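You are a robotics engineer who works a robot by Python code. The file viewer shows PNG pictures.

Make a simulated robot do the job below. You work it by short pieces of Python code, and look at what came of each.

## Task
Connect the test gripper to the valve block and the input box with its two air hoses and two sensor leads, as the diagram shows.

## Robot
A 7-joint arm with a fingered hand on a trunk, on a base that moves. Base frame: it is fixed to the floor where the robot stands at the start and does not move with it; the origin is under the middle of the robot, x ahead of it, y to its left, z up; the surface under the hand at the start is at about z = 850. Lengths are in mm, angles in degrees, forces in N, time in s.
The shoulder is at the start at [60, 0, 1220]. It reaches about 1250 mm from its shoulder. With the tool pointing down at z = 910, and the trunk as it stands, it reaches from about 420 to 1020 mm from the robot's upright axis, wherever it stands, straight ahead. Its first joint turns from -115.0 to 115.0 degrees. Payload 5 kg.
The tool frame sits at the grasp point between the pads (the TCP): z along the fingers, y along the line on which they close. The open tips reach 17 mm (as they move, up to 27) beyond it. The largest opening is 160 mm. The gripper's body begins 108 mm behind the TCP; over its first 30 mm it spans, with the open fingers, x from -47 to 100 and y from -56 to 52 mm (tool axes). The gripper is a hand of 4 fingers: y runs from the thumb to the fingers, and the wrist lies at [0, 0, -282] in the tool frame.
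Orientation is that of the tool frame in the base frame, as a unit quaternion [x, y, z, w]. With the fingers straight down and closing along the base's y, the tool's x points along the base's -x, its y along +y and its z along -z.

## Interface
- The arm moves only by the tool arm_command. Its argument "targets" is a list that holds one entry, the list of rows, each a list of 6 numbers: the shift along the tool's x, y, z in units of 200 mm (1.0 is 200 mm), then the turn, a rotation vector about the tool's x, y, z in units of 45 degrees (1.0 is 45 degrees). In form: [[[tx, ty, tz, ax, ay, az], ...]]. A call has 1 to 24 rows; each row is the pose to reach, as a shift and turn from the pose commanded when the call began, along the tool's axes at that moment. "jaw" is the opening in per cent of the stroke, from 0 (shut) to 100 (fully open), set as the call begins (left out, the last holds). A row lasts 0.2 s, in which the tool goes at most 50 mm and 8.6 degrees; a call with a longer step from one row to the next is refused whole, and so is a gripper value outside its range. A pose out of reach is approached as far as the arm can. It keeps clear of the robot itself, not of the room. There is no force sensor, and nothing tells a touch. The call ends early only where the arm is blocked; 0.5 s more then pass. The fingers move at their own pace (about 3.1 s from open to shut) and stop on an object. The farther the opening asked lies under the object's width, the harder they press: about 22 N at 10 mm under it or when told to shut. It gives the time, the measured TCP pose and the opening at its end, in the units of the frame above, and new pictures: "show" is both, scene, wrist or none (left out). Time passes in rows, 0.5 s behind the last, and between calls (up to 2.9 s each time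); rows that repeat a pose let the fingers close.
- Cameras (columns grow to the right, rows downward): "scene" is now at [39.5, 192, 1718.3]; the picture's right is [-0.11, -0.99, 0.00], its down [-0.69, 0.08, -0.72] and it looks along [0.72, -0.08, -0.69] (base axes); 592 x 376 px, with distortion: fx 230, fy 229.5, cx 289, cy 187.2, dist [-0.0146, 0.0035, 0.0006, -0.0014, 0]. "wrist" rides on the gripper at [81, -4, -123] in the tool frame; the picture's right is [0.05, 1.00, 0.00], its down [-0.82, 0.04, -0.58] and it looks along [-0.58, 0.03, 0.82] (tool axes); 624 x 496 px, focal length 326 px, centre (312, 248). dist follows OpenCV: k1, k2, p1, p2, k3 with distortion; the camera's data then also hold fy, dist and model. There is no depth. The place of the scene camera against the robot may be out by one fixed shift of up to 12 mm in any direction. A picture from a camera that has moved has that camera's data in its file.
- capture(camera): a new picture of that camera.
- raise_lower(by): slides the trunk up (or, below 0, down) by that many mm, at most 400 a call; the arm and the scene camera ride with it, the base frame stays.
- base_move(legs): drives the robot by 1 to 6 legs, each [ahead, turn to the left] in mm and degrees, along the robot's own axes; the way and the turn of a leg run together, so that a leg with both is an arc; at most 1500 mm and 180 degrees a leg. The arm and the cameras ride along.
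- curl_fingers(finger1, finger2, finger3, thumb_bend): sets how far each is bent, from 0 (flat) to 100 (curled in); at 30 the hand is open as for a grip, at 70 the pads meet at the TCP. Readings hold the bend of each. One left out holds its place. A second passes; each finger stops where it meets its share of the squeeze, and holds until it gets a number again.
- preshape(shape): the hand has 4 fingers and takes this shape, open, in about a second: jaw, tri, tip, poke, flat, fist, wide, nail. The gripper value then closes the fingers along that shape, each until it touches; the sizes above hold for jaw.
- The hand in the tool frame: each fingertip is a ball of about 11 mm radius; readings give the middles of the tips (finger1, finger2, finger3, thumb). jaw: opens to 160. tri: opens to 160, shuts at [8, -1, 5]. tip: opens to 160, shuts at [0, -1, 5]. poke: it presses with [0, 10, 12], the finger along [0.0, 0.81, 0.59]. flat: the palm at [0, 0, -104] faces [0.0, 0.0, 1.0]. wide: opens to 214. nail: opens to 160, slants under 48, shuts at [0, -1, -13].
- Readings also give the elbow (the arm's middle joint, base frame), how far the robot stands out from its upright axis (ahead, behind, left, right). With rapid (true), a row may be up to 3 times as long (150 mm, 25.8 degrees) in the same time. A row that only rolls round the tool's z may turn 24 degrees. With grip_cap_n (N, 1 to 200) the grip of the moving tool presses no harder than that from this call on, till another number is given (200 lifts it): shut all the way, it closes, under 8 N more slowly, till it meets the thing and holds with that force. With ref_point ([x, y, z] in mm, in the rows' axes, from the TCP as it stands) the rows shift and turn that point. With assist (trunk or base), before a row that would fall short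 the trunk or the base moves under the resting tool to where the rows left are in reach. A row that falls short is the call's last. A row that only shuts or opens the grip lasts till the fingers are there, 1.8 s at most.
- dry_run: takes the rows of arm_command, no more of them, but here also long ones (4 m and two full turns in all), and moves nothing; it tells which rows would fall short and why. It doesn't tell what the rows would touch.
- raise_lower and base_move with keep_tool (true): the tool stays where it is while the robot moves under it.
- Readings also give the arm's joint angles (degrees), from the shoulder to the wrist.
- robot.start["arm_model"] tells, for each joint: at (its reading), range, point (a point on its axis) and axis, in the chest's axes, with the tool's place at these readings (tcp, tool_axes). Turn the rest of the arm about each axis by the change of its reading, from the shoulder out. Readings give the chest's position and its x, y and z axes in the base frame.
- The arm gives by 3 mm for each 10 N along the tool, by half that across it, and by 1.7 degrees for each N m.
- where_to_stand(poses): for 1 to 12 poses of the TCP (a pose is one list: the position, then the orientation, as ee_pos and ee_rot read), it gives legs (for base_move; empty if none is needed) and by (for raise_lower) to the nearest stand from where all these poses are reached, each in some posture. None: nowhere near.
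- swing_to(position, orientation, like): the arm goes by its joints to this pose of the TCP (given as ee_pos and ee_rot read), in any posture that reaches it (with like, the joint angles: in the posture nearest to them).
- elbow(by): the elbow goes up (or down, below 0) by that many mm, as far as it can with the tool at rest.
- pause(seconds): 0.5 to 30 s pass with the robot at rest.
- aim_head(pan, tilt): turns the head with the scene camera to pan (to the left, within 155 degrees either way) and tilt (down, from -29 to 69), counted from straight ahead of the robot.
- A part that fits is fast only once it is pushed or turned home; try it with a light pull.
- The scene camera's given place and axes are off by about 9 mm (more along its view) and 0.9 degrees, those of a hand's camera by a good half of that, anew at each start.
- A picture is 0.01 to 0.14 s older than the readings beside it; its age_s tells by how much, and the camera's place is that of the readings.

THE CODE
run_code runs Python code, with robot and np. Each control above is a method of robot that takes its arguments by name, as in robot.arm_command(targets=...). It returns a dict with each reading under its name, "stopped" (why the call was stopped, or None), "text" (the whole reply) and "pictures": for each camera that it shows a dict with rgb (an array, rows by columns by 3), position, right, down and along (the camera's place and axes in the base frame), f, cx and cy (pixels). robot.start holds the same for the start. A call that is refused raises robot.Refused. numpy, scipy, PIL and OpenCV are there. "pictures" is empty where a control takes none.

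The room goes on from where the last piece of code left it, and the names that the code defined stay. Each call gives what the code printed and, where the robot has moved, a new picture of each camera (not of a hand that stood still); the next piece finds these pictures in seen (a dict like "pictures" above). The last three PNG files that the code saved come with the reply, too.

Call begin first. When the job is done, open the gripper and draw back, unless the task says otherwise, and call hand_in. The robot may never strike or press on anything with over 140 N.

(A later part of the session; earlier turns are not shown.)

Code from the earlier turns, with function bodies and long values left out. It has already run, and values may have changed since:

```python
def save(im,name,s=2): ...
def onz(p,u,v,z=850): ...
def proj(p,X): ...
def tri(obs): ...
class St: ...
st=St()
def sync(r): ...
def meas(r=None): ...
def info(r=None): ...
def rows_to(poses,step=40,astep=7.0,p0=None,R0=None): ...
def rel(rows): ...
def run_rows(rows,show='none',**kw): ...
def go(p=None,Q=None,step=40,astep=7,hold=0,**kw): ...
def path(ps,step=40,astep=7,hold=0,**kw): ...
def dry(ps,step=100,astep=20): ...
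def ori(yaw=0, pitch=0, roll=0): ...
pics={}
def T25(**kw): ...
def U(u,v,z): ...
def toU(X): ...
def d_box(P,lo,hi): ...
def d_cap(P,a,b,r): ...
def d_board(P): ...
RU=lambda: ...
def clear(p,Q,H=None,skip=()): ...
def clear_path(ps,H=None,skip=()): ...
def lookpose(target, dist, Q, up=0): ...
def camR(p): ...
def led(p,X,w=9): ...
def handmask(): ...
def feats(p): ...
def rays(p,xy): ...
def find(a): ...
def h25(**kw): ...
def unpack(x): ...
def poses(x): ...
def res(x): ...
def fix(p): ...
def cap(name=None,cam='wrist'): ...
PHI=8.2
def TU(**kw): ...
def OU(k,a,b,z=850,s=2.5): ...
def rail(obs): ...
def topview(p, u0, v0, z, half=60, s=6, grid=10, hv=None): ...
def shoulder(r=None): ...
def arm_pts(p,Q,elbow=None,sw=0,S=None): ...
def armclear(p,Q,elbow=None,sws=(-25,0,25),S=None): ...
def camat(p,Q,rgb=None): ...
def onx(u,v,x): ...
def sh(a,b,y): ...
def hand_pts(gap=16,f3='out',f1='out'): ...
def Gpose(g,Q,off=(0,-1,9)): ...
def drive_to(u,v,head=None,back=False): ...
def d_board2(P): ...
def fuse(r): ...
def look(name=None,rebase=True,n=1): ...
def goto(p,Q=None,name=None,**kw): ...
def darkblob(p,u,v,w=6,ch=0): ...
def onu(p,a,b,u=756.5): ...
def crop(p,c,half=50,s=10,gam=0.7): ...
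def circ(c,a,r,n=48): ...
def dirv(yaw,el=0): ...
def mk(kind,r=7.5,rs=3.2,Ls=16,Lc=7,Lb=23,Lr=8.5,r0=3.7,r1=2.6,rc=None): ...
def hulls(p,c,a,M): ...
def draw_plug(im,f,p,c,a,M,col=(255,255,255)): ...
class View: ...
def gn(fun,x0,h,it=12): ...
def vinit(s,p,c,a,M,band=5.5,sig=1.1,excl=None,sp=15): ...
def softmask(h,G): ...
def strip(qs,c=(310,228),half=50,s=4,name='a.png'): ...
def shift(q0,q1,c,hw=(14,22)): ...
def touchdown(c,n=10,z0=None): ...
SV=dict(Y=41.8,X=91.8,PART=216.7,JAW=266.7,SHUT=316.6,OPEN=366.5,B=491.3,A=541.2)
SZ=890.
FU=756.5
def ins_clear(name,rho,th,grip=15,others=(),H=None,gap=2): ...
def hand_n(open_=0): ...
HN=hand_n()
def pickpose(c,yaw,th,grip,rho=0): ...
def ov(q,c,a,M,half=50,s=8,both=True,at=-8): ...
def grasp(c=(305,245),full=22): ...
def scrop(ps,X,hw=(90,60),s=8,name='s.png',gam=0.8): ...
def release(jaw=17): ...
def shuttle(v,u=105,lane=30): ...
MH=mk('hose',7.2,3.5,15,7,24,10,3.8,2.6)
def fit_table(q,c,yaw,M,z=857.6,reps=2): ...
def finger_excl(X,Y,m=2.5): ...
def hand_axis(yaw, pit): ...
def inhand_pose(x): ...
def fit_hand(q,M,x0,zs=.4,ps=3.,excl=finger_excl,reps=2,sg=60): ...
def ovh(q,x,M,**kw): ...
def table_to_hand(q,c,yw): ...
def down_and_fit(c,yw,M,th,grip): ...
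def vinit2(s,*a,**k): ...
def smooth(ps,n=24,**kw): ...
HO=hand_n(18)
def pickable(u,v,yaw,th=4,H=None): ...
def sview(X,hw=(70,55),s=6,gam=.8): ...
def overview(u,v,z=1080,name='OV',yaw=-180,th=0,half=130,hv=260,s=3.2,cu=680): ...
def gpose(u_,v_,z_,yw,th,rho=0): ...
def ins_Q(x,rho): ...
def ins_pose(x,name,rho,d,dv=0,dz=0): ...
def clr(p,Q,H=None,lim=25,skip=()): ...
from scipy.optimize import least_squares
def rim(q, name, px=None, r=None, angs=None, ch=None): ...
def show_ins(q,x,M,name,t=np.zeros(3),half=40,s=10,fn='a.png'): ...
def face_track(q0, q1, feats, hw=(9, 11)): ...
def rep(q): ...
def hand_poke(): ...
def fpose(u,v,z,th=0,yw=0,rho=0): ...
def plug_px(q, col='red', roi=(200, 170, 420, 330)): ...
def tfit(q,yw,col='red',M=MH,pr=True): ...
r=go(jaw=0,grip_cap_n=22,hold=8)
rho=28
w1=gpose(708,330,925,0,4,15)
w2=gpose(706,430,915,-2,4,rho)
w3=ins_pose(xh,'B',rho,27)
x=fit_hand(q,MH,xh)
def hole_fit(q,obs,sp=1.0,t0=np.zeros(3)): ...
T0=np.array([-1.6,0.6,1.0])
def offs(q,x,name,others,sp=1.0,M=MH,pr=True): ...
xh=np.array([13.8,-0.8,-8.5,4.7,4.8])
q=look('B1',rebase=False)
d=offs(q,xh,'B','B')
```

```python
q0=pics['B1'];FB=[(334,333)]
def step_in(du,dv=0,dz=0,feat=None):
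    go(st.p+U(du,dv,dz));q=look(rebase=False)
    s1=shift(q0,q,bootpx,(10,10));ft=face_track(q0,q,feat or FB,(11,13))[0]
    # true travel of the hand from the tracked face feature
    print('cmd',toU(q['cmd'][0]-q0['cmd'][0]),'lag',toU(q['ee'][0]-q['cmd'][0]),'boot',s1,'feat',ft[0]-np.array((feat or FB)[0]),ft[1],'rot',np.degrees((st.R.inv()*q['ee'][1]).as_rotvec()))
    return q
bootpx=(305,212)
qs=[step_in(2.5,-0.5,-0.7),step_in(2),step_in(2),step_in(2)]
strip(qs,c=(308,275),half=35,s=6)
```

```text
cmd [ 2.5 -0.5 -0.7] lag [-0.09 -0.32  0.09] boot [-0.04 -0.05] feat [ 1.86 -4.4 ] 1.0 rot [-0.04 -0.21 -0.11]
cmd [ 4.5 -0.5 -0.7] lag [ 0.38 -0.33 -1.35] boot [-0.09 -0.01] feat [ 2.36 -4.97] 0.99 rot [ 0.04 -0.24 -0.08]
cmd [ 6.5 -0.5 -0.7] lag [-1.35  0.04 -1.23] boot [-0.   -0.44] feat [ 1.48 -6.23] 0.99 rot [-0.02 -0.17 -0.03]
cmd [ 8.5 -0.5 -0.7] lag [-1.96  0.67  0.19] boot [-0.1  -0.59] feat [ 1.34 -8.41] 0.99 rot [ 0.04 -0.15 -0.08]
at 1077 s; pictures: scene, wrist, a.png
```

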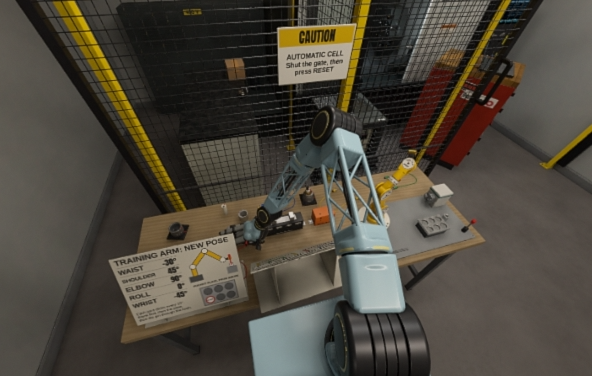

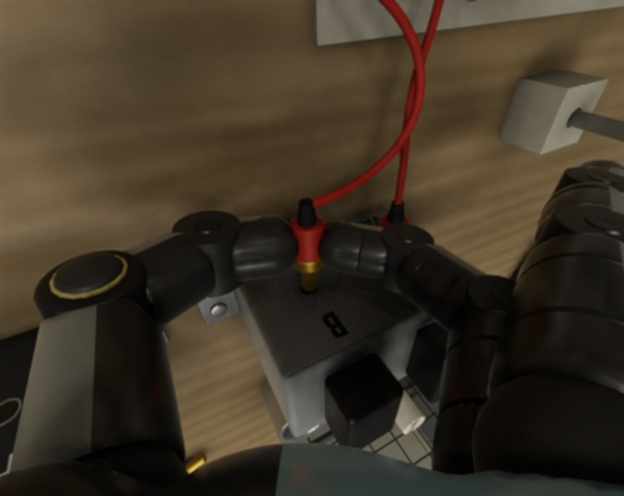

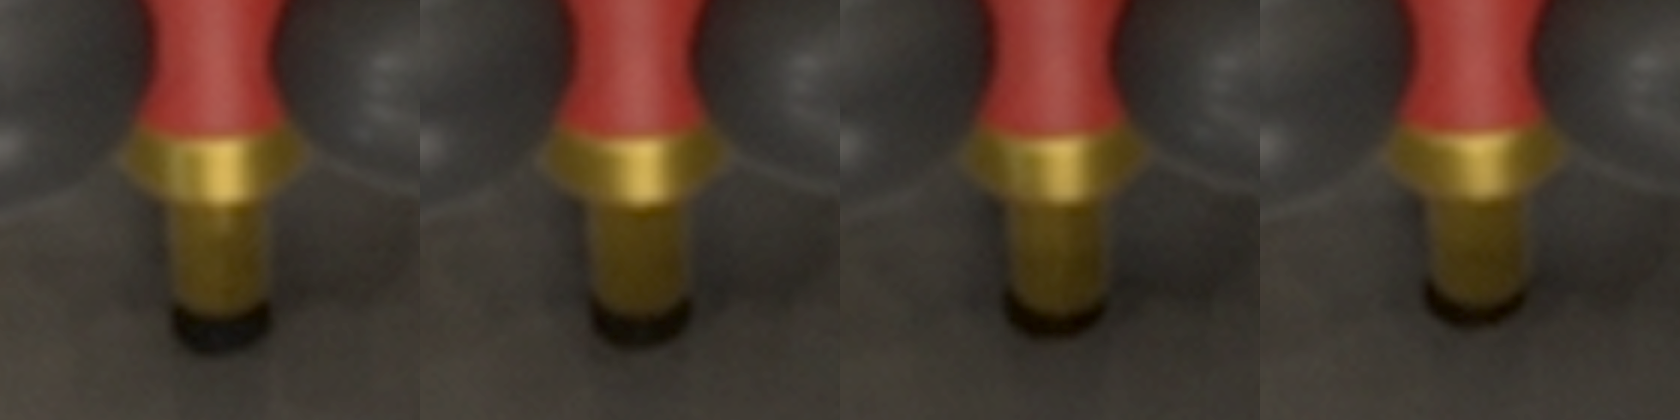

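```python
up=toU(st.R.apply([0,0,-1.]));print(up)
qs=[step_in(-3.5),step_in(0,1.3*up[1],1.3*up[2]),step_in(2),step_in(2),step_in(2)]
strip(qs,c=(308,275),half=30,s=6)
```

```text
[-0.08 -0.46  0.88]
cmd [ 5.  -0.5 -0.7] lag [-1.1   0.8  -0.23] boot [-0.04 -0.12] feat [ 0.46 -5.48] 0.99 rot [ 0.02 -0.21  0.01]
cmd [ 5.   -1.1   0.45] lag [-0.05 -0.36 -1.45] boot [ 0.02 -0.39] feat [ 2.04 -7.32] 0.99 rot [ 0.01 -0.21 -0.06]
cmd [ 7.   -1.1   0.45] lag [-0.17 -0.31 -1.18] boot [ 0.03 -0.44] feat [ 2.97 -9.31] 0.99 rot [ 0.   -0.26 -0.02]
cmd [ 9.   -1.1   0.45] lag [-1.1   0.55 -1.82] boot [ 0.06 -0.97] feat [  2.48 -11.32] 0.99 rot [ 0.08 -0.21 -0.13]
cmd [11.   -1.1   0.45] lag [-1.34 -0.18 -1.29] boot [-0.17 -0.98] feat [  2.98 -15.31] 0.99 rot [ 0.01 -0.25 -0.16]
at 1082 s; pictures: scene, wrist, a.png
```

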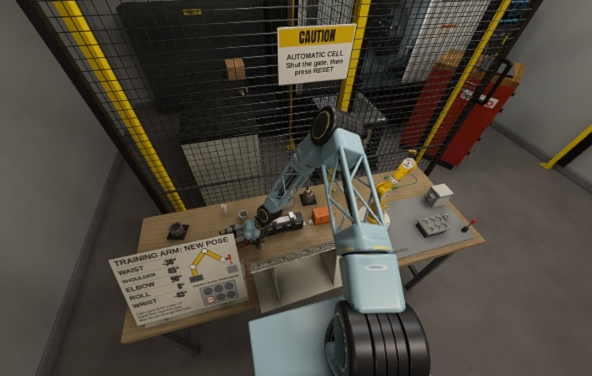

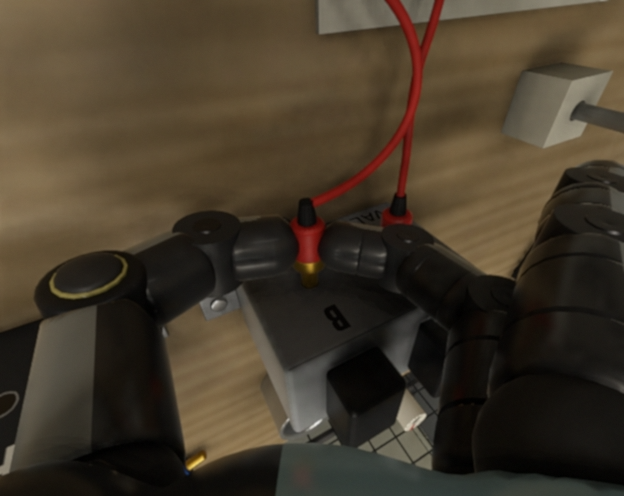

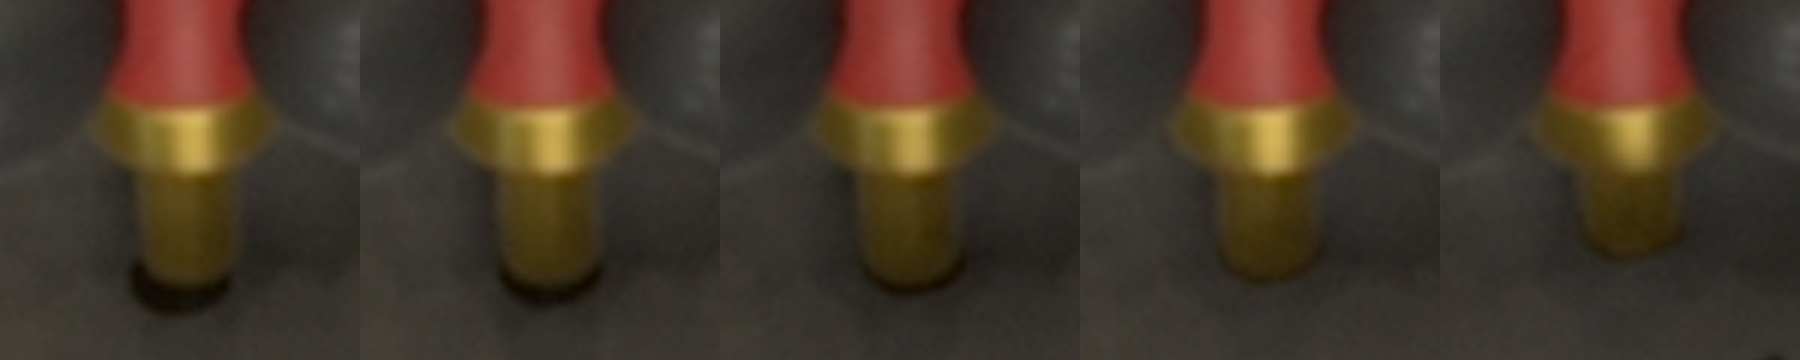

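```python
qs=[step_in(2),step_in(1.5),step_in(1.5)]
strip(qs,c=(308,265),half=30,s=8)
```

```text
cmd [13.   -1.1   0.45] lag [-1.34  0.08  0.13] boot [ 0.23 -1.23] feat [  1.26 -18.84] 0.98 rot [ 0.01 -0.14 -0.02]
cmd [14.5  -1.1   0.45] lag [-0.94 -0.55 -1.18] boot [ 0.17 -1.35] feat [  1.89 -21.05] 0.98 rot [-0.03 -0.21 -0.07]
cmd [16.   -1.1   0.45] lag [-1.32 -0.28 -0.32] boot [ 0.15 -1.4 ] feat [  2.34 -22.83] 0.97 rot [ 0.01 -0.18 -0.08]
at 1086 s; pictures: scene, wrist, a.png
```

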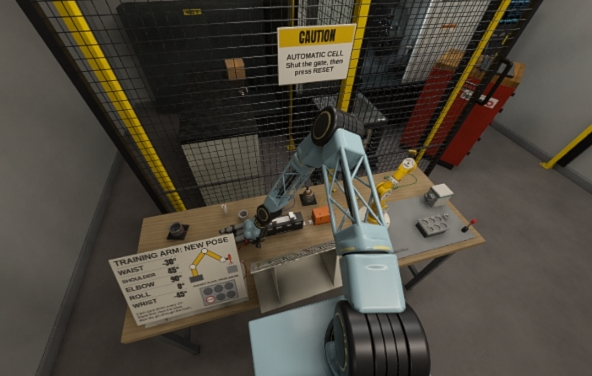

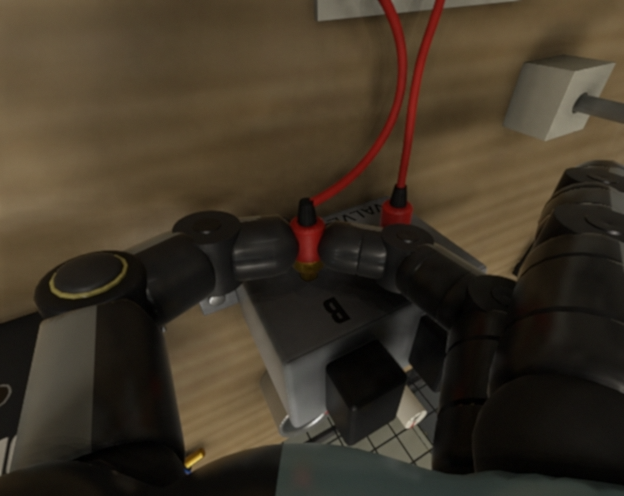

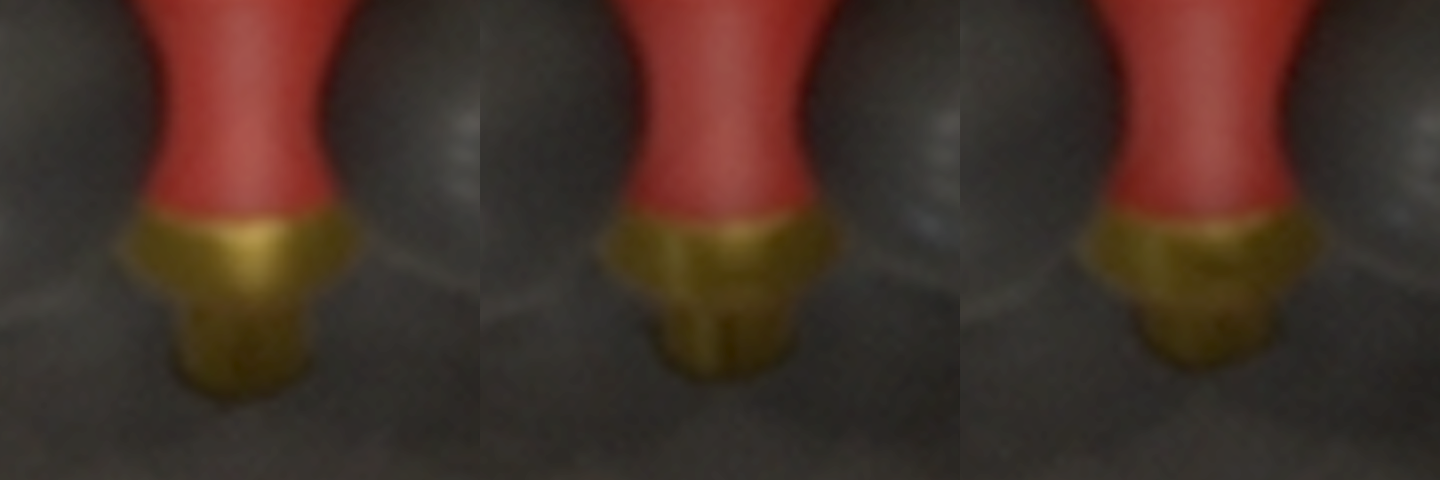

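```python
qa=step_in(0.5);parkB=dict(p=st.p.copy(),R=st.R,x=xh.copy(),q=qa)
r=release(19);q=look(rebase=False)
p1=st.p+U(-2,0,0);p2=p1+st.R.apply([0,0,-35]);p3=p2+U(0,0,30)
print(clear_path([(p1,st.R),(p2,st.R),(p3,st.R)],HO))
path([(p1,st.R),(p2,st.R),(p3,st.R)],step=10)
q2=look('parkedB')
save(np.hstack([crop(q,(305,245),60,6)[0],crop(q2,(290,190),60,6)[0]]),'a.png',1)
```

```text
cmd [16.5  -1.1   0.45] lag [-1.82 -0.28 -0.32] boot [ 0.13 -1.38] feat [  2.55 -22.83] 0.97 rot [ 0.01 -0.18 -0.08]
(8.3, 'valve')
at 1092 s; pictures: scene, wrist, a.png
```

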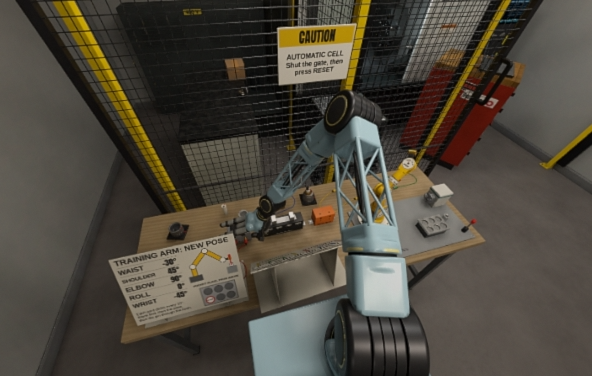

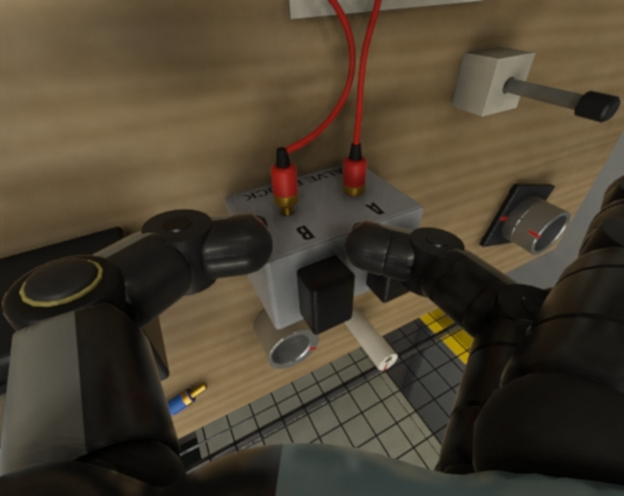

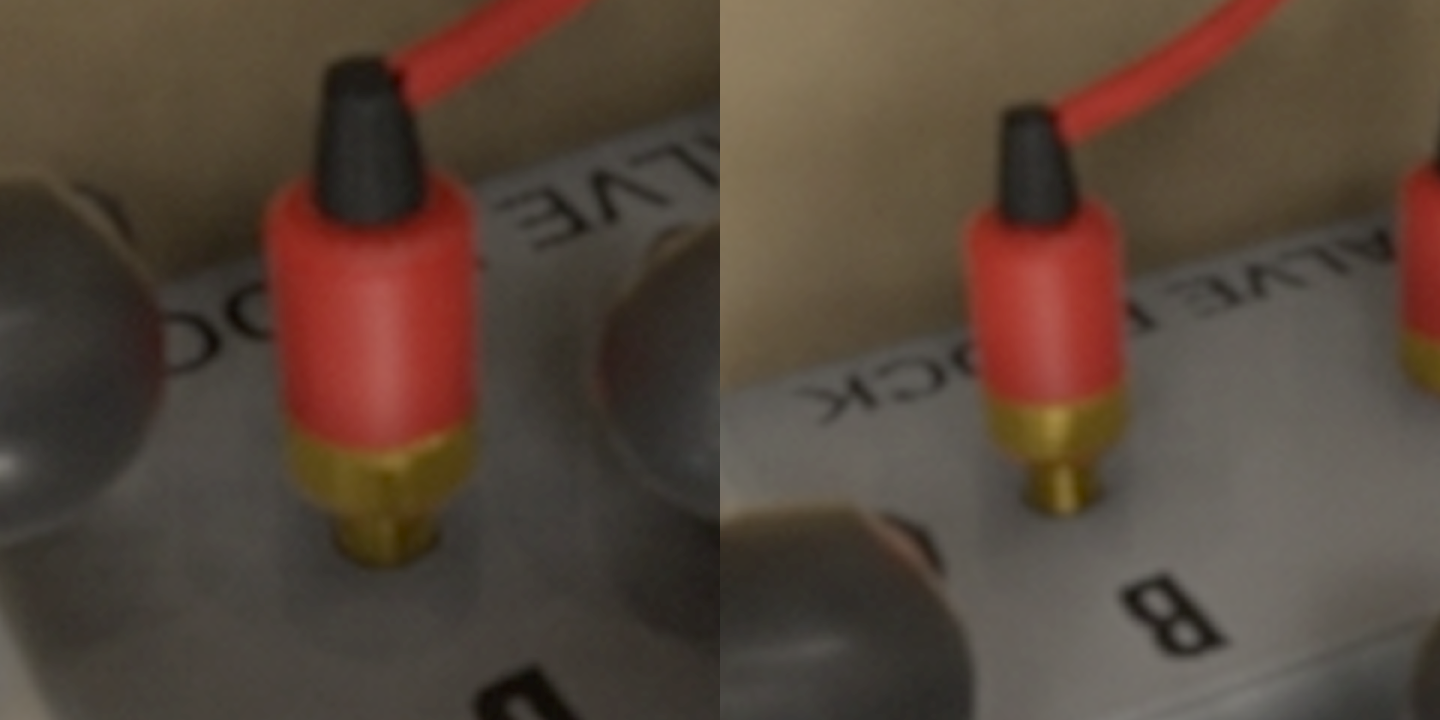

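```python
print([j['range'] for j in robot.start['arm_model']['joints']] if 'joints' in robot.start['arm_model'] else robot.start['arm_model'])
go(U(780,430,1080),ori(PHI))
pp,Qp=pickpose(U(953.9,384,857.6),108,6,16.5)
print(clr(pp,Qp,HO,lim=60),armclear(pp,Qp))
print(dry([(U(900,380,1080),ori(PHI+54)),(pp+[0,0,200],Qp),(pp,Qp)]))
robot.preshape(shape='wide')
go(U(850,330,1080),ori(PHI,-10));q=look('blue0');info()
save(topview(q,930,350,854,125,3.4,grid=50,hv=250),'ov.png',1)
```

```text
{'at': [25.72, 22.23, 37.46, 111.83, -17.12, 51.47, -69.53], 'range': [[-112.0, 112.0], [-18.0, 155.0], [-147.0, 147.0], [2.0, 147.0], [-164.0, 164.0], [-115.0, 115.0], [-172.0, 172.0]], 'point': [[59.9, -0.1, -99.9], [59.9, -0.1, 0.1], [110.9, -24.7, 138.7], [270.0, -72.1, 449.2], [406.6, -34.7, 389.7], [636.3, 51.0, 194.5], [636.3, 51.0, 124.5]], 'axis': [[0.0001, 0.0001, -1.0], [0.434, 0.9009, 0.0001], [0.3407, -0.1642, 0.9257], [-0.1627, 0.9595, 0.2301], [0.7329, 0.2736, -0.6229], [-0.3499, 0.9368, -0.0002], [0.0001, -0.0002, -1.0]], 'slides': [False, False, False, False, False, False, False], 'tcp': [636.3, 51.0, -87.2], 'tool_axes': [[-1.0, -0.0002, -0.0001], [-0.0002, 1.0, -0.0002], [0.0001, -0.0002, -1.0]]}
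{'grip': 3.2, 'brass': 28.1, 'table': -0.1} [(156, 'board'), (168, 'board'), (156, 'board')]
every row is in reach
fingertips at the last pose, as now bent (base frame): [[797.0, 418.0, 860.0], [872.0, 489.0, 859.0], [772.0, 473.0, 864.0], [921.0, 513.0, 861.0]]
t 1097.0 pos [794.8, 449.8, 1080.7] rot [-0.07, 0.994, -0.007, -0.089] w 205.0 stopped None 
  J [11.4, 55.5, 25.4, 89.6, -25.6, 51.5, -66.0] elbow [561.4, 275.1, 1673.1] base [66.9, 272.0, 7.8] chest z 1423.4
at 1097 s; pictures: scene, wrist, ov.png
```

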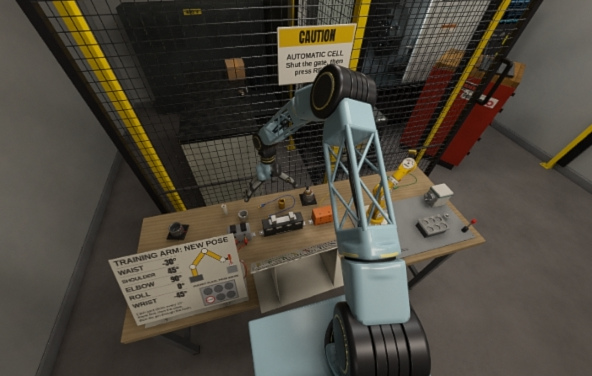

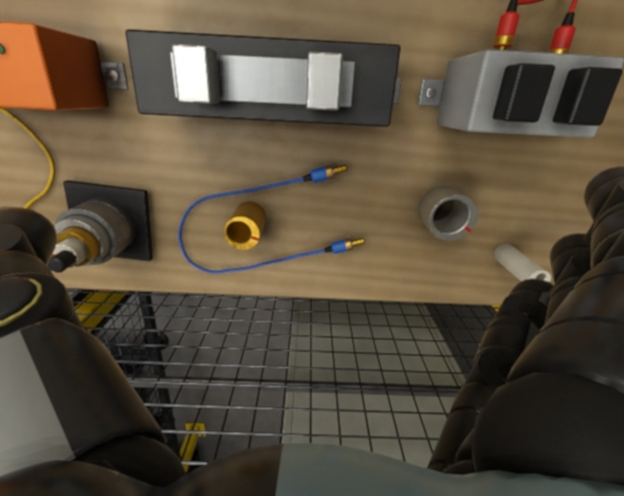

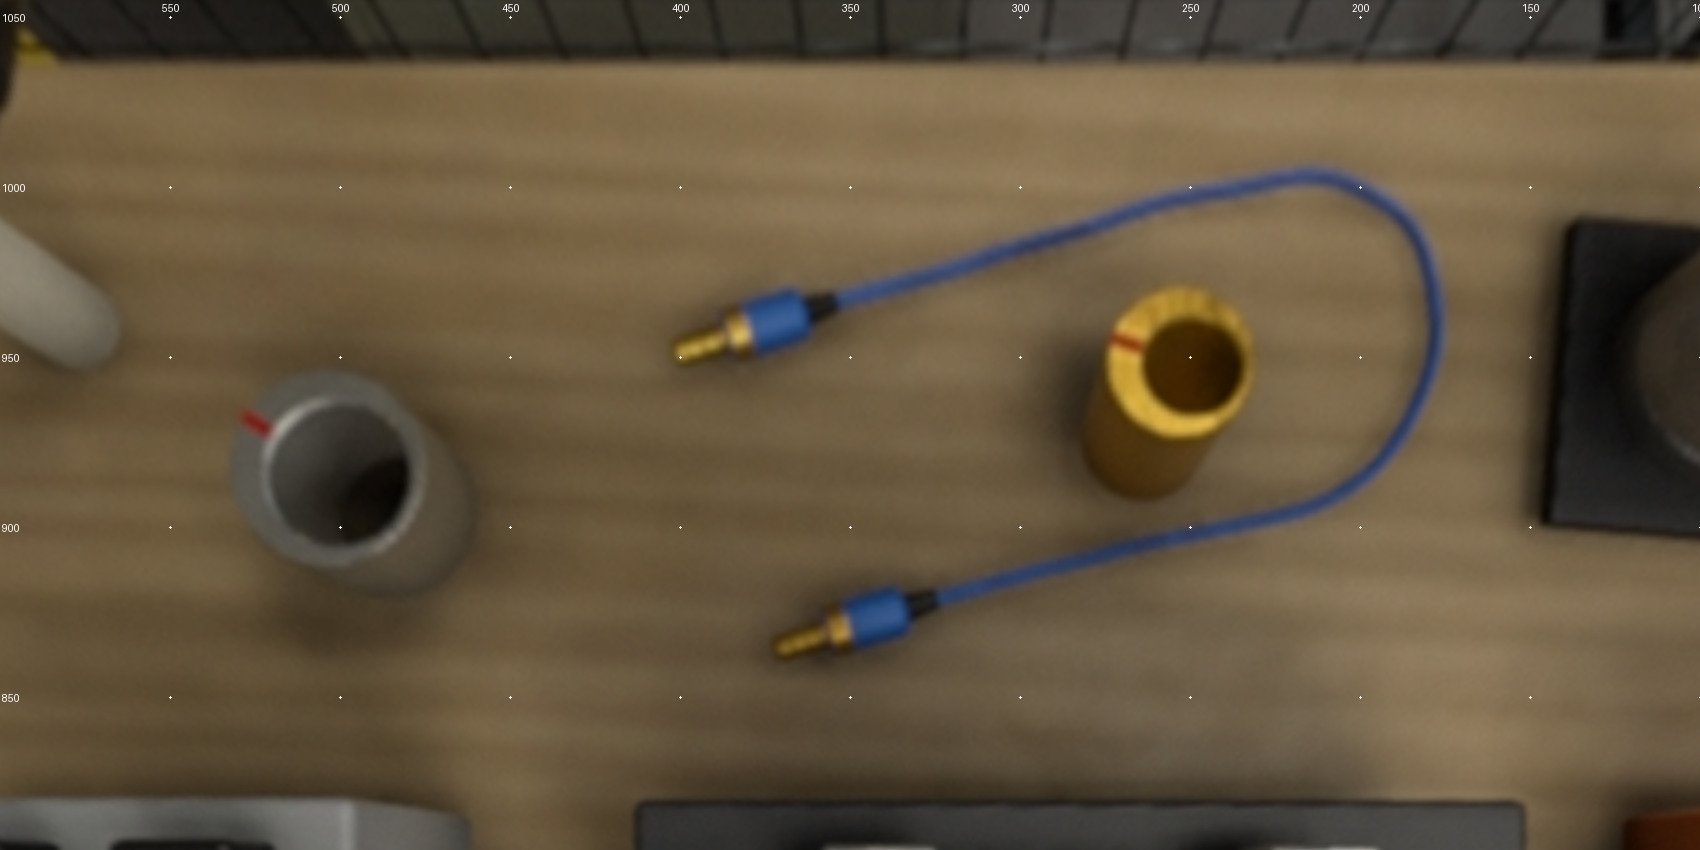

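```python
for u_ in(900,925,950,975,1000):
    for v_ in(330,360,390,420):
        ok=[y for y in range(-180,180,15) if pickable(u_,v_,y)>=2]
        print(u_,v_,ok)
c,yw=fit_table(q,U(955.5,386,857.6),106,MH);print(toU(c),yw)
for y_ in(106,112,118): print(y_,clr(*pickpose(c,y_,6,16.5),HO,lim=60))
```

```text
900 330 [-120, -60, -45, -30]
900 360 [-120, -60, -45]
900 390 [-135, -120, -105, -60, -45]
900 420 [-135, -120, -105, -90, -75, -60, -45]
925 330 [-135, -120, -105, -90, -75, -60, -45, -30]
925 360 [-135, -120, -105, -90, -75, -60, -45, -30, 45]
925 390 [-135, -120, -105, -90, -75, -60, -45, -30, 60, 150]
925 420 [-120, -105, -90, -75, -60, -45, -30, 150]
950 330 [-150, -135, -120, -105, -90, -75, -60, 15, 45]
950 360 [-150, -135, -120, -105, -90, -75, -60, -45, -30]
950 390 [-150, -135, -120, -105, -90, -75, -60, -45, -30, -15, 135]
950 420 [-105, -90, -75, -60, -45, -30, -15, 75, 105, 135, 150, 165]
975 330 [-165, -150, -135, -120, -105, -90, -75, -60, 0, 15, 30, 45, 60, 75, 90]
975 360 [-165, -150, -135, -120, -105, -90, -75, -60, -45, -30, -15, 60, 75, 90, 105]
975 390 [-165, -150, -135, -120, -105, -90, -75, -60, -45, -30, -15, 75, 90, 105, 120]
975 420 [-180, -165, -150, -105, -90, -75, -60, -45, -30, -15, 0, 90, 105, 120, 135, 150, 165]
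1000 330 [-180, -165, -150, -135, -120, -105, -90, -75, -60, -15, 0, 15, 30, 45, 60, 75, 90]
1000 360 [-180, -165, -150, -135, -120, -105, -90, -75, -60, -45, -30, -15, 0, 75, 90, 105]
1000 390 [-180, -165, -150, -135, -120, -105, -90, -75, -60, -45, -30, -15, 0, 90, 105, 120, 150]
1000 420 [-180, -165, -150, -135, -120, -105, -90, -75, -60, -45, -30, -15, 0, 15, 90, 105, 120, 135, 150, 165]
[954.08 385.67 857.6 ] 108.02938719013507
106 {'grip': 2.5, 'brass': 32.2, 'table': -0.1}
112 {'grip': 5.6, 'brass': 23.7, 'table': -0.1}
118 {'grip': 10.0, 'brass': 14.9, 'table': -0.1}
at 1097 s; pictures: none, as the robot has not moved
```

```python
robot.preshape(shape='nail');r=go(jaw=17,hold=12,grip_cap_n=200);print(r['width'],r['fingertips'])
pp,Qp=pickpose(c,yw+3,6,16.5)
go(U(910,370,1060),ori(PHI+55));go(pp+[0,0,150],Qp);info()
go(pp+[0,0,40],Qp,step=25);q=look('bF');c,yw=fit_table(q,c,yw,MH);print(toU(c),yw);info()
save(ov(q,c,dirv(yw),MH,50,7),'a.png',1)
```

```text
29.2 [[30.2, 124.0, -13.4], [-0.2, 25.1, -12.2], [-30.4, 125.0, -15.0], [-0.1, -27.8, -13.7]]
t 1110.2 pos [895.1, 504.2, 997.7] rot [0.864, -0.501, -0.044, -0.026] w 29.2 stopped None 
  J [19.1, 75.0, 46.3, 73.8, -51.0, 53.8, -167.3] elbow [616.6, 218.4, 1520.5] base [66.9, 272.0, 7.8] chest z 1423.4
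[953.99 386.38 857.6 ] 107.80500067749306
t 1112.1 pos [894.1, 501.9, 888.9] rot [0.863, -0.503, -0.045, -0.025] w 29.2 stopped None 
  J [16.8, 84.3, 43.5, 67.6, -54.4, 49.6, -168.1] elbow [627.2, 235.0, 1445.9] base [66.9, 272.0, 7.8] chest z 1423.9
at 1112 s; pictures: scene, wrist, a.png
```

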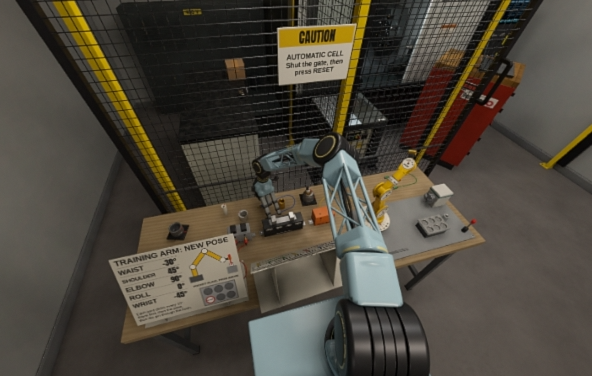

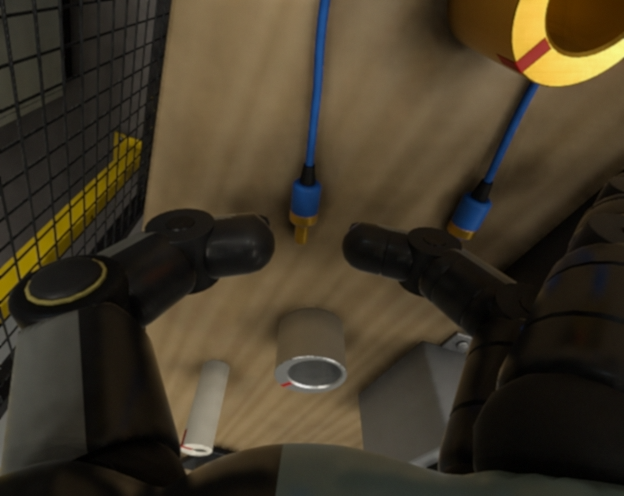

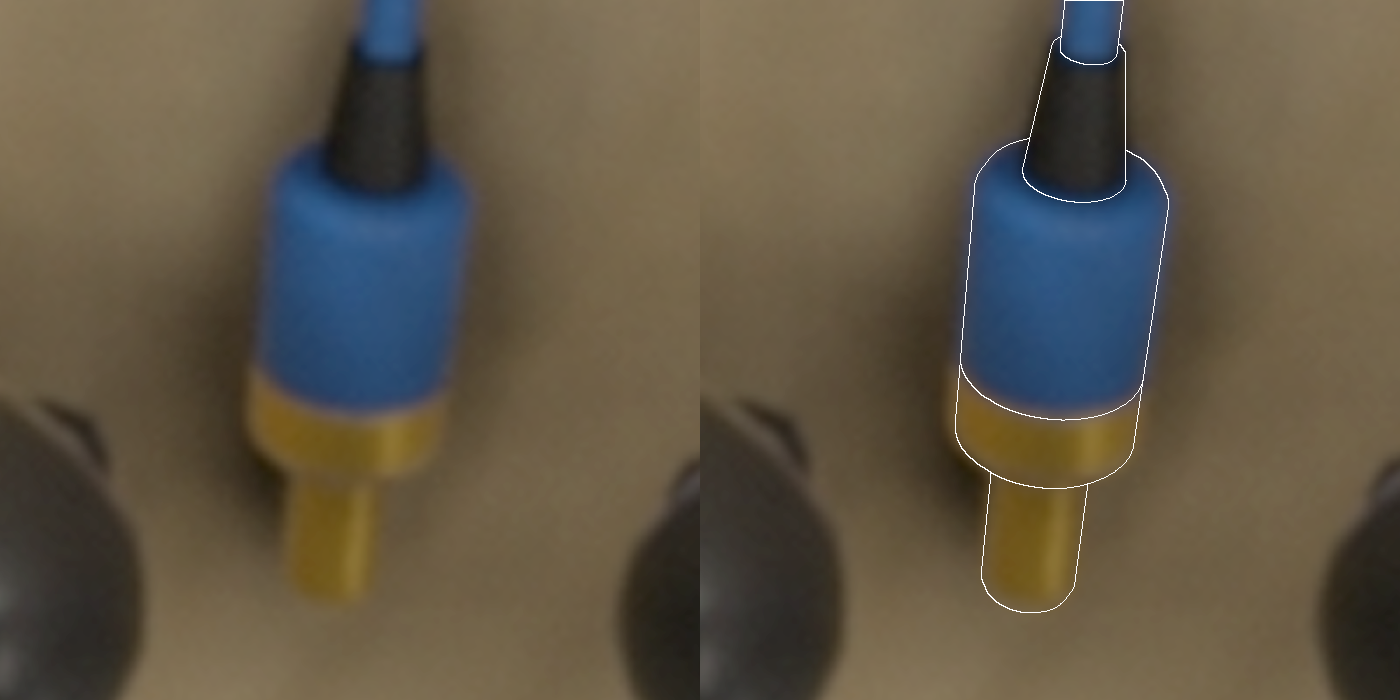

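```python
x,q=down_and_fit(c,yw,MH,6,17);print(toU(q['ee'][0]),toU(st.p),q['tips'])
save(ovh(q,x,MH,half=50,s=7),'a.png',1)
```

```text
corr [ 0.99 -0.6  -0.76] [954.79 386.12 857.6 ] 108.00123412977146
   852.2 852.8 [0.43 1.82] [ -0.2  25.1 -12.2  -0.1 -27.8 -13.7]
   851.2 852.3 [0.53 0.88] [ -0.2  25.1 -12.2  -0.1 -27.8 -13.7]
   850.2 851.4 [0.2  1.96] [ -0.2  25.1 -12.2  -0.1 -27.8 -13.7]
   849.2 851.4 [-0.07 -0.01] [ -0.2  25.1 -12.2  -0.1 -27.8 -13.7]
   848.2 849.9 [0.19 1.84] [ -0.2  25.1 -12.2  -0.1 -26.5 -14. ]
   847.2 849.0 [-0.74  0.46] [  0.   24.1 -12.2  -0.1 -26.5 -14. ]
   846.2 848.9 [-0.28  0.19] [  0.   24.1 -12.2  -0.1 -26.5 -14. ]
before closing [16.24 -0.45 -8.74  0.02  6.21]
[959.22 371.73 848.92] [958.46 370.   846.19] [[ 29.6 125.9 -16.2]
 [  0.   24.1 -12.2]
 [-30.4 125.  -15. ]
 [ -0.1 -26.5 -14. ]]
at 1123 s; pictures: scene, wrist, a.png
```

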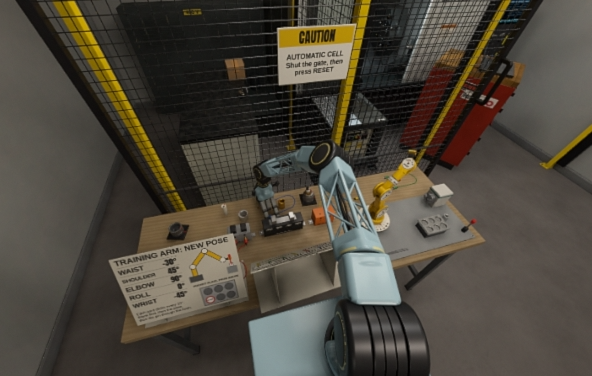

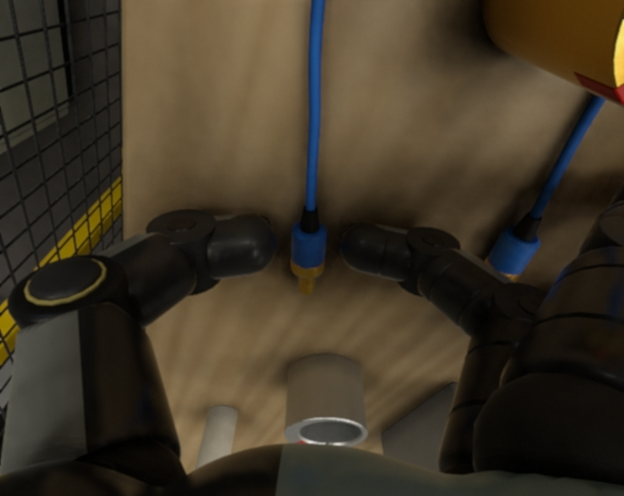

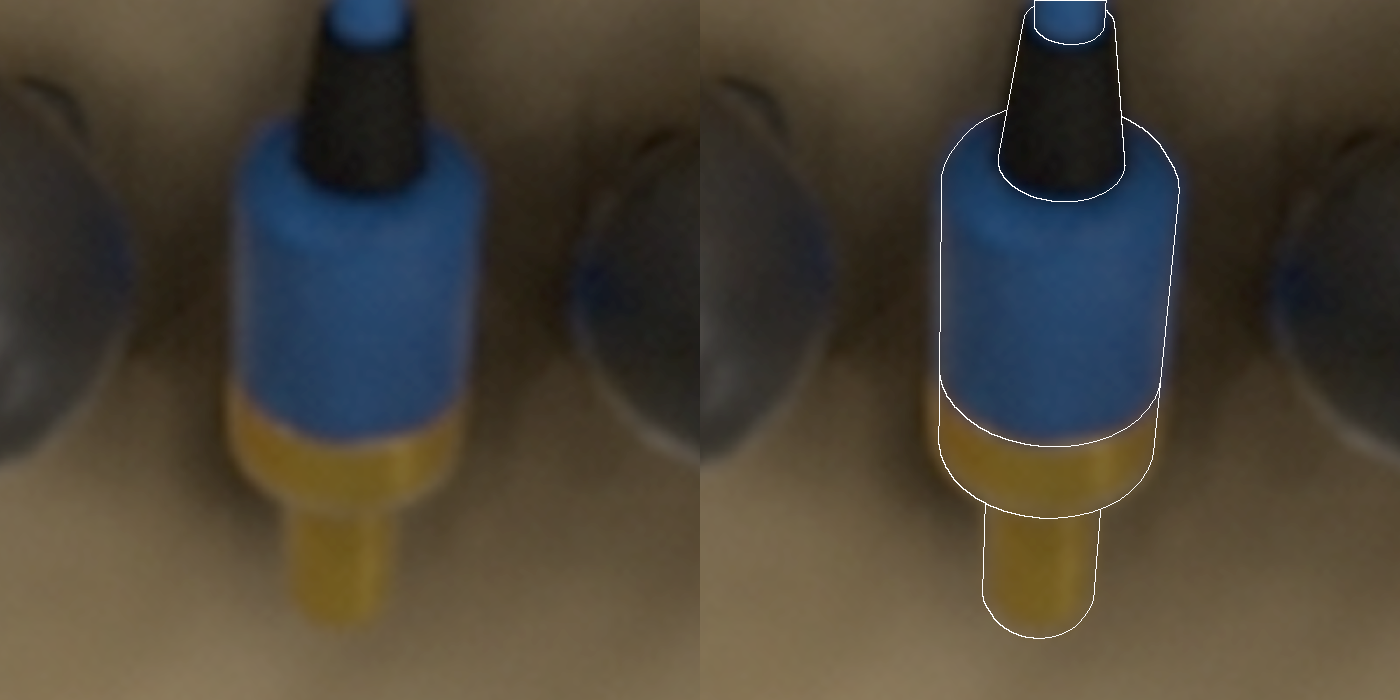

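```python
qs=grasp()
x=fit_hand(qs[-1],MH,[16.2,-1.7,-8.7,0,6.2]);print(x);xh=x.copy();pics['bHeld']=qs[-1]
save(ovh(qs[-1],x,MH,half=50,s=7),'b.png',1)
```

```text
10.2 [[30.5, 116.9, -8.5], [0.2, 13.7, -12.0], [-30.4, 107.8, -1.6], [-0.9, -18.5, -14.4]]
6.8 [[30.4, 113.9, -6.7], [0.2, 13.9, -10.7], [-29.6, 115.0, -7.4], [0.9, -18.2, -14.3]]
[9.0, 73.0, 0.0, 58.0] [[30.4, 113.9, -6.7], [0.2, 13.9, -10.7], [-29.6, 125.3, -15.8], [0.9, -18.2, -14.3]]
[14.59 -2.03 -8.62 -0.76  8.11]
at 1137 s; pictures: scene, wrist, a.png, b.png
```

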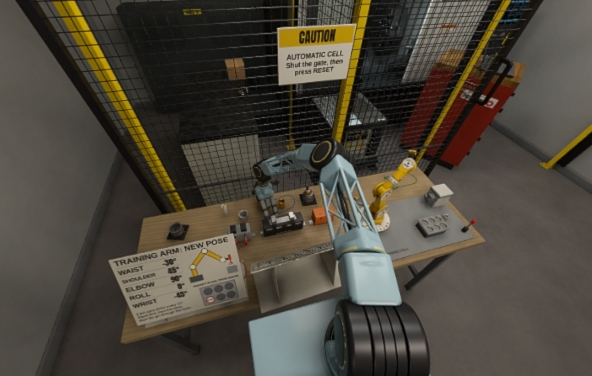

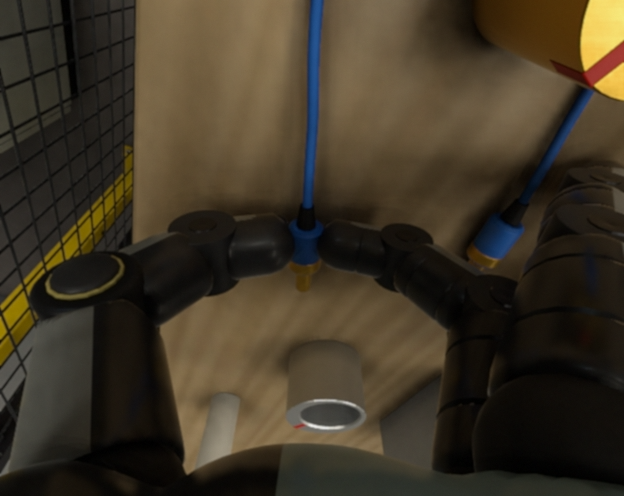

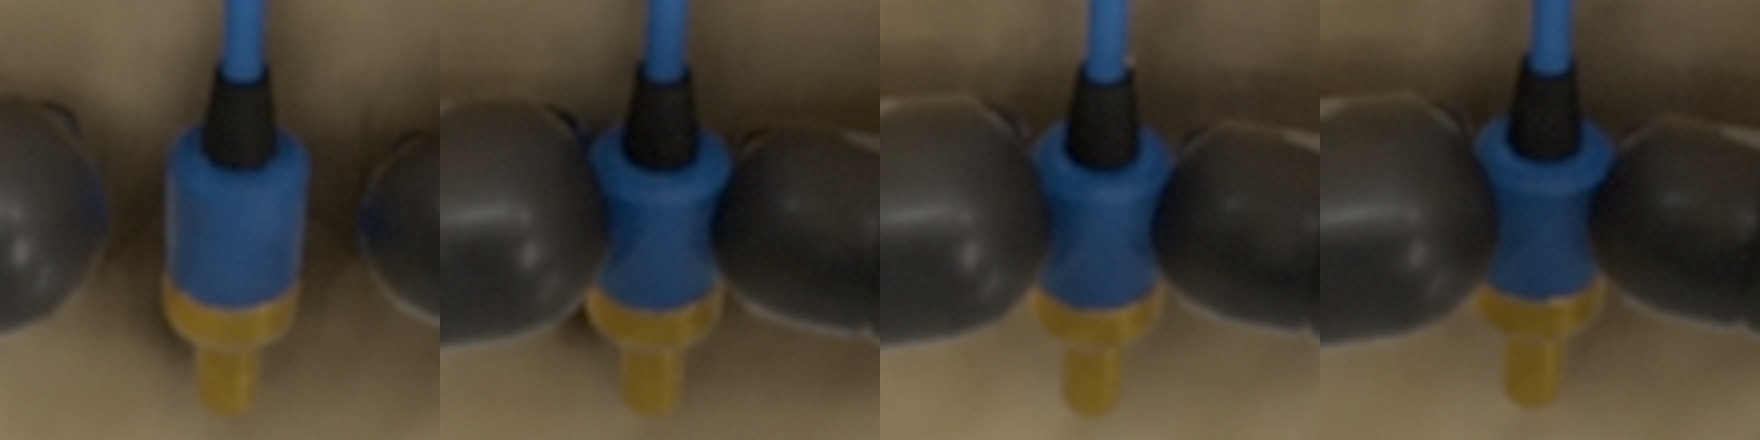

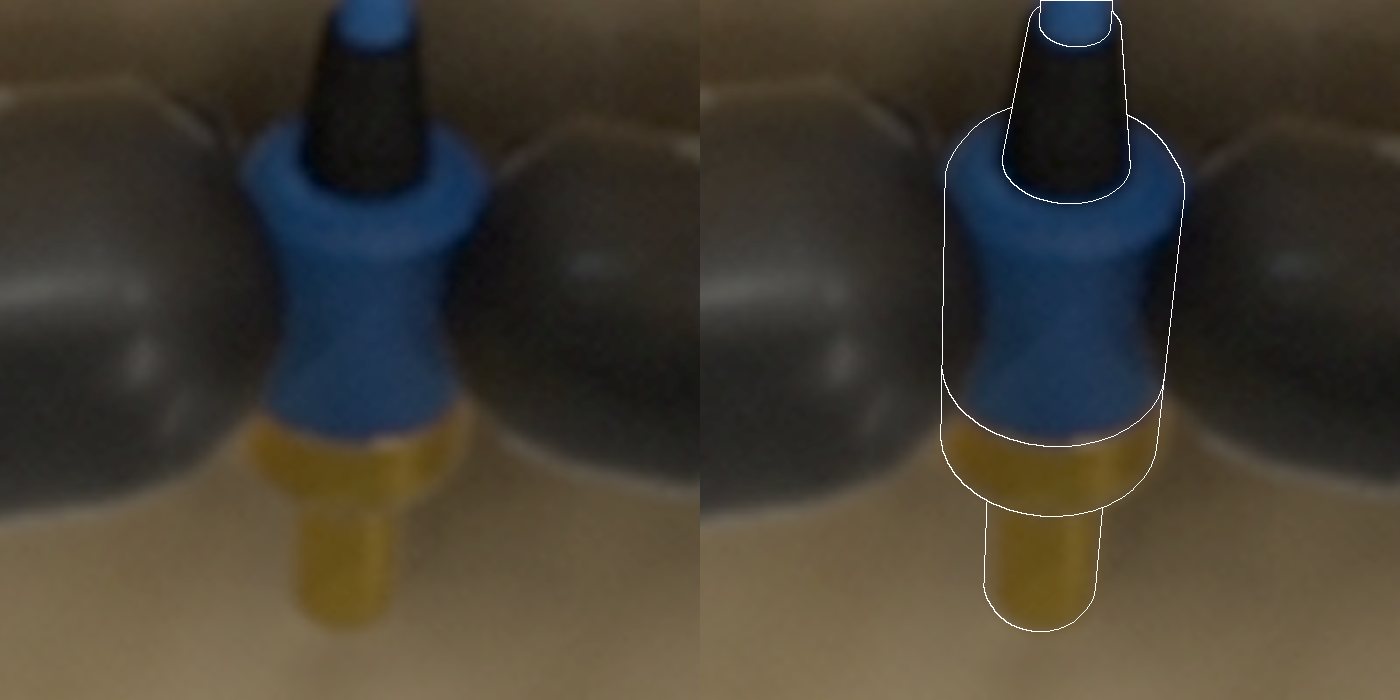

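```python
xh=np.array([15.6,-2,-7.7,-0.7,6.5])
wps=[gpose(968,345,925,105,10),gpose(985,290,985,75,22),gpose(985,235,1045,35,38),gpose(940,215,1120,0,55),gpose(900,280,1215,0,70),gpose(890,320,1270,0,75)]
print([clear_path(wps[:i+1],HN,skip=['table']) for i in range(len(wps))]);print([armclear(*w) for w in wps])
print(dry(wps))
smooth(wps[:2],n=16);q1=look(rebase=False);smooth(wps[2:4],n=24);q2=look(rebase=False);info()
save(np.hstack([q1['rgb'],q2['rgb']]),'a.png',1.3);save(sview(U(920,300,950),(70,60),6),'s.png',1)
```

```text
[(5.4, 'grip'), (5.4, 'grip'), (5.4, 'grip'), (5.4, 'grip'), (5.4, 'grip'), (5.4, 'grip')]
[[(181, 'board'), (189, 'board'), (181, 'board')], [(202, 'board'), (213, 'board'), (205, 'board')], [(231, 'board'), (242, 'board'), (240, 'board')], [(211, 'board'), (211, 'board'), (211, 'board')], [(167, 'board'), (167, 'board'), (167, 'board')], [(171, 'board'), (171, 'board'), (171, 'board')]]
every row is in reach
fingertips at the last pose, as now bent (base frame): [[814.0, 558.0, 1241.0], [831.0, 459.0, 1271.0], [818.0, 570.0, 1302.0], [833.0, 427.0, 1272.0]]
t 1146.6 pos [906.9, 349.5, 1115.1] rot [-0.065, 0.885, 0.035, 0.459] w 121.0 stopped None 
  J [20.1, 52.5, 18.3, 117.1, 1.5, -42.1, -108.1] elbow [541.8, 207.3, 1705.2] base [66.9, 272.0, 7.8] chest z 1434.6
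at 1147 s; pictures: scene, wrist, a.png, s.png
```

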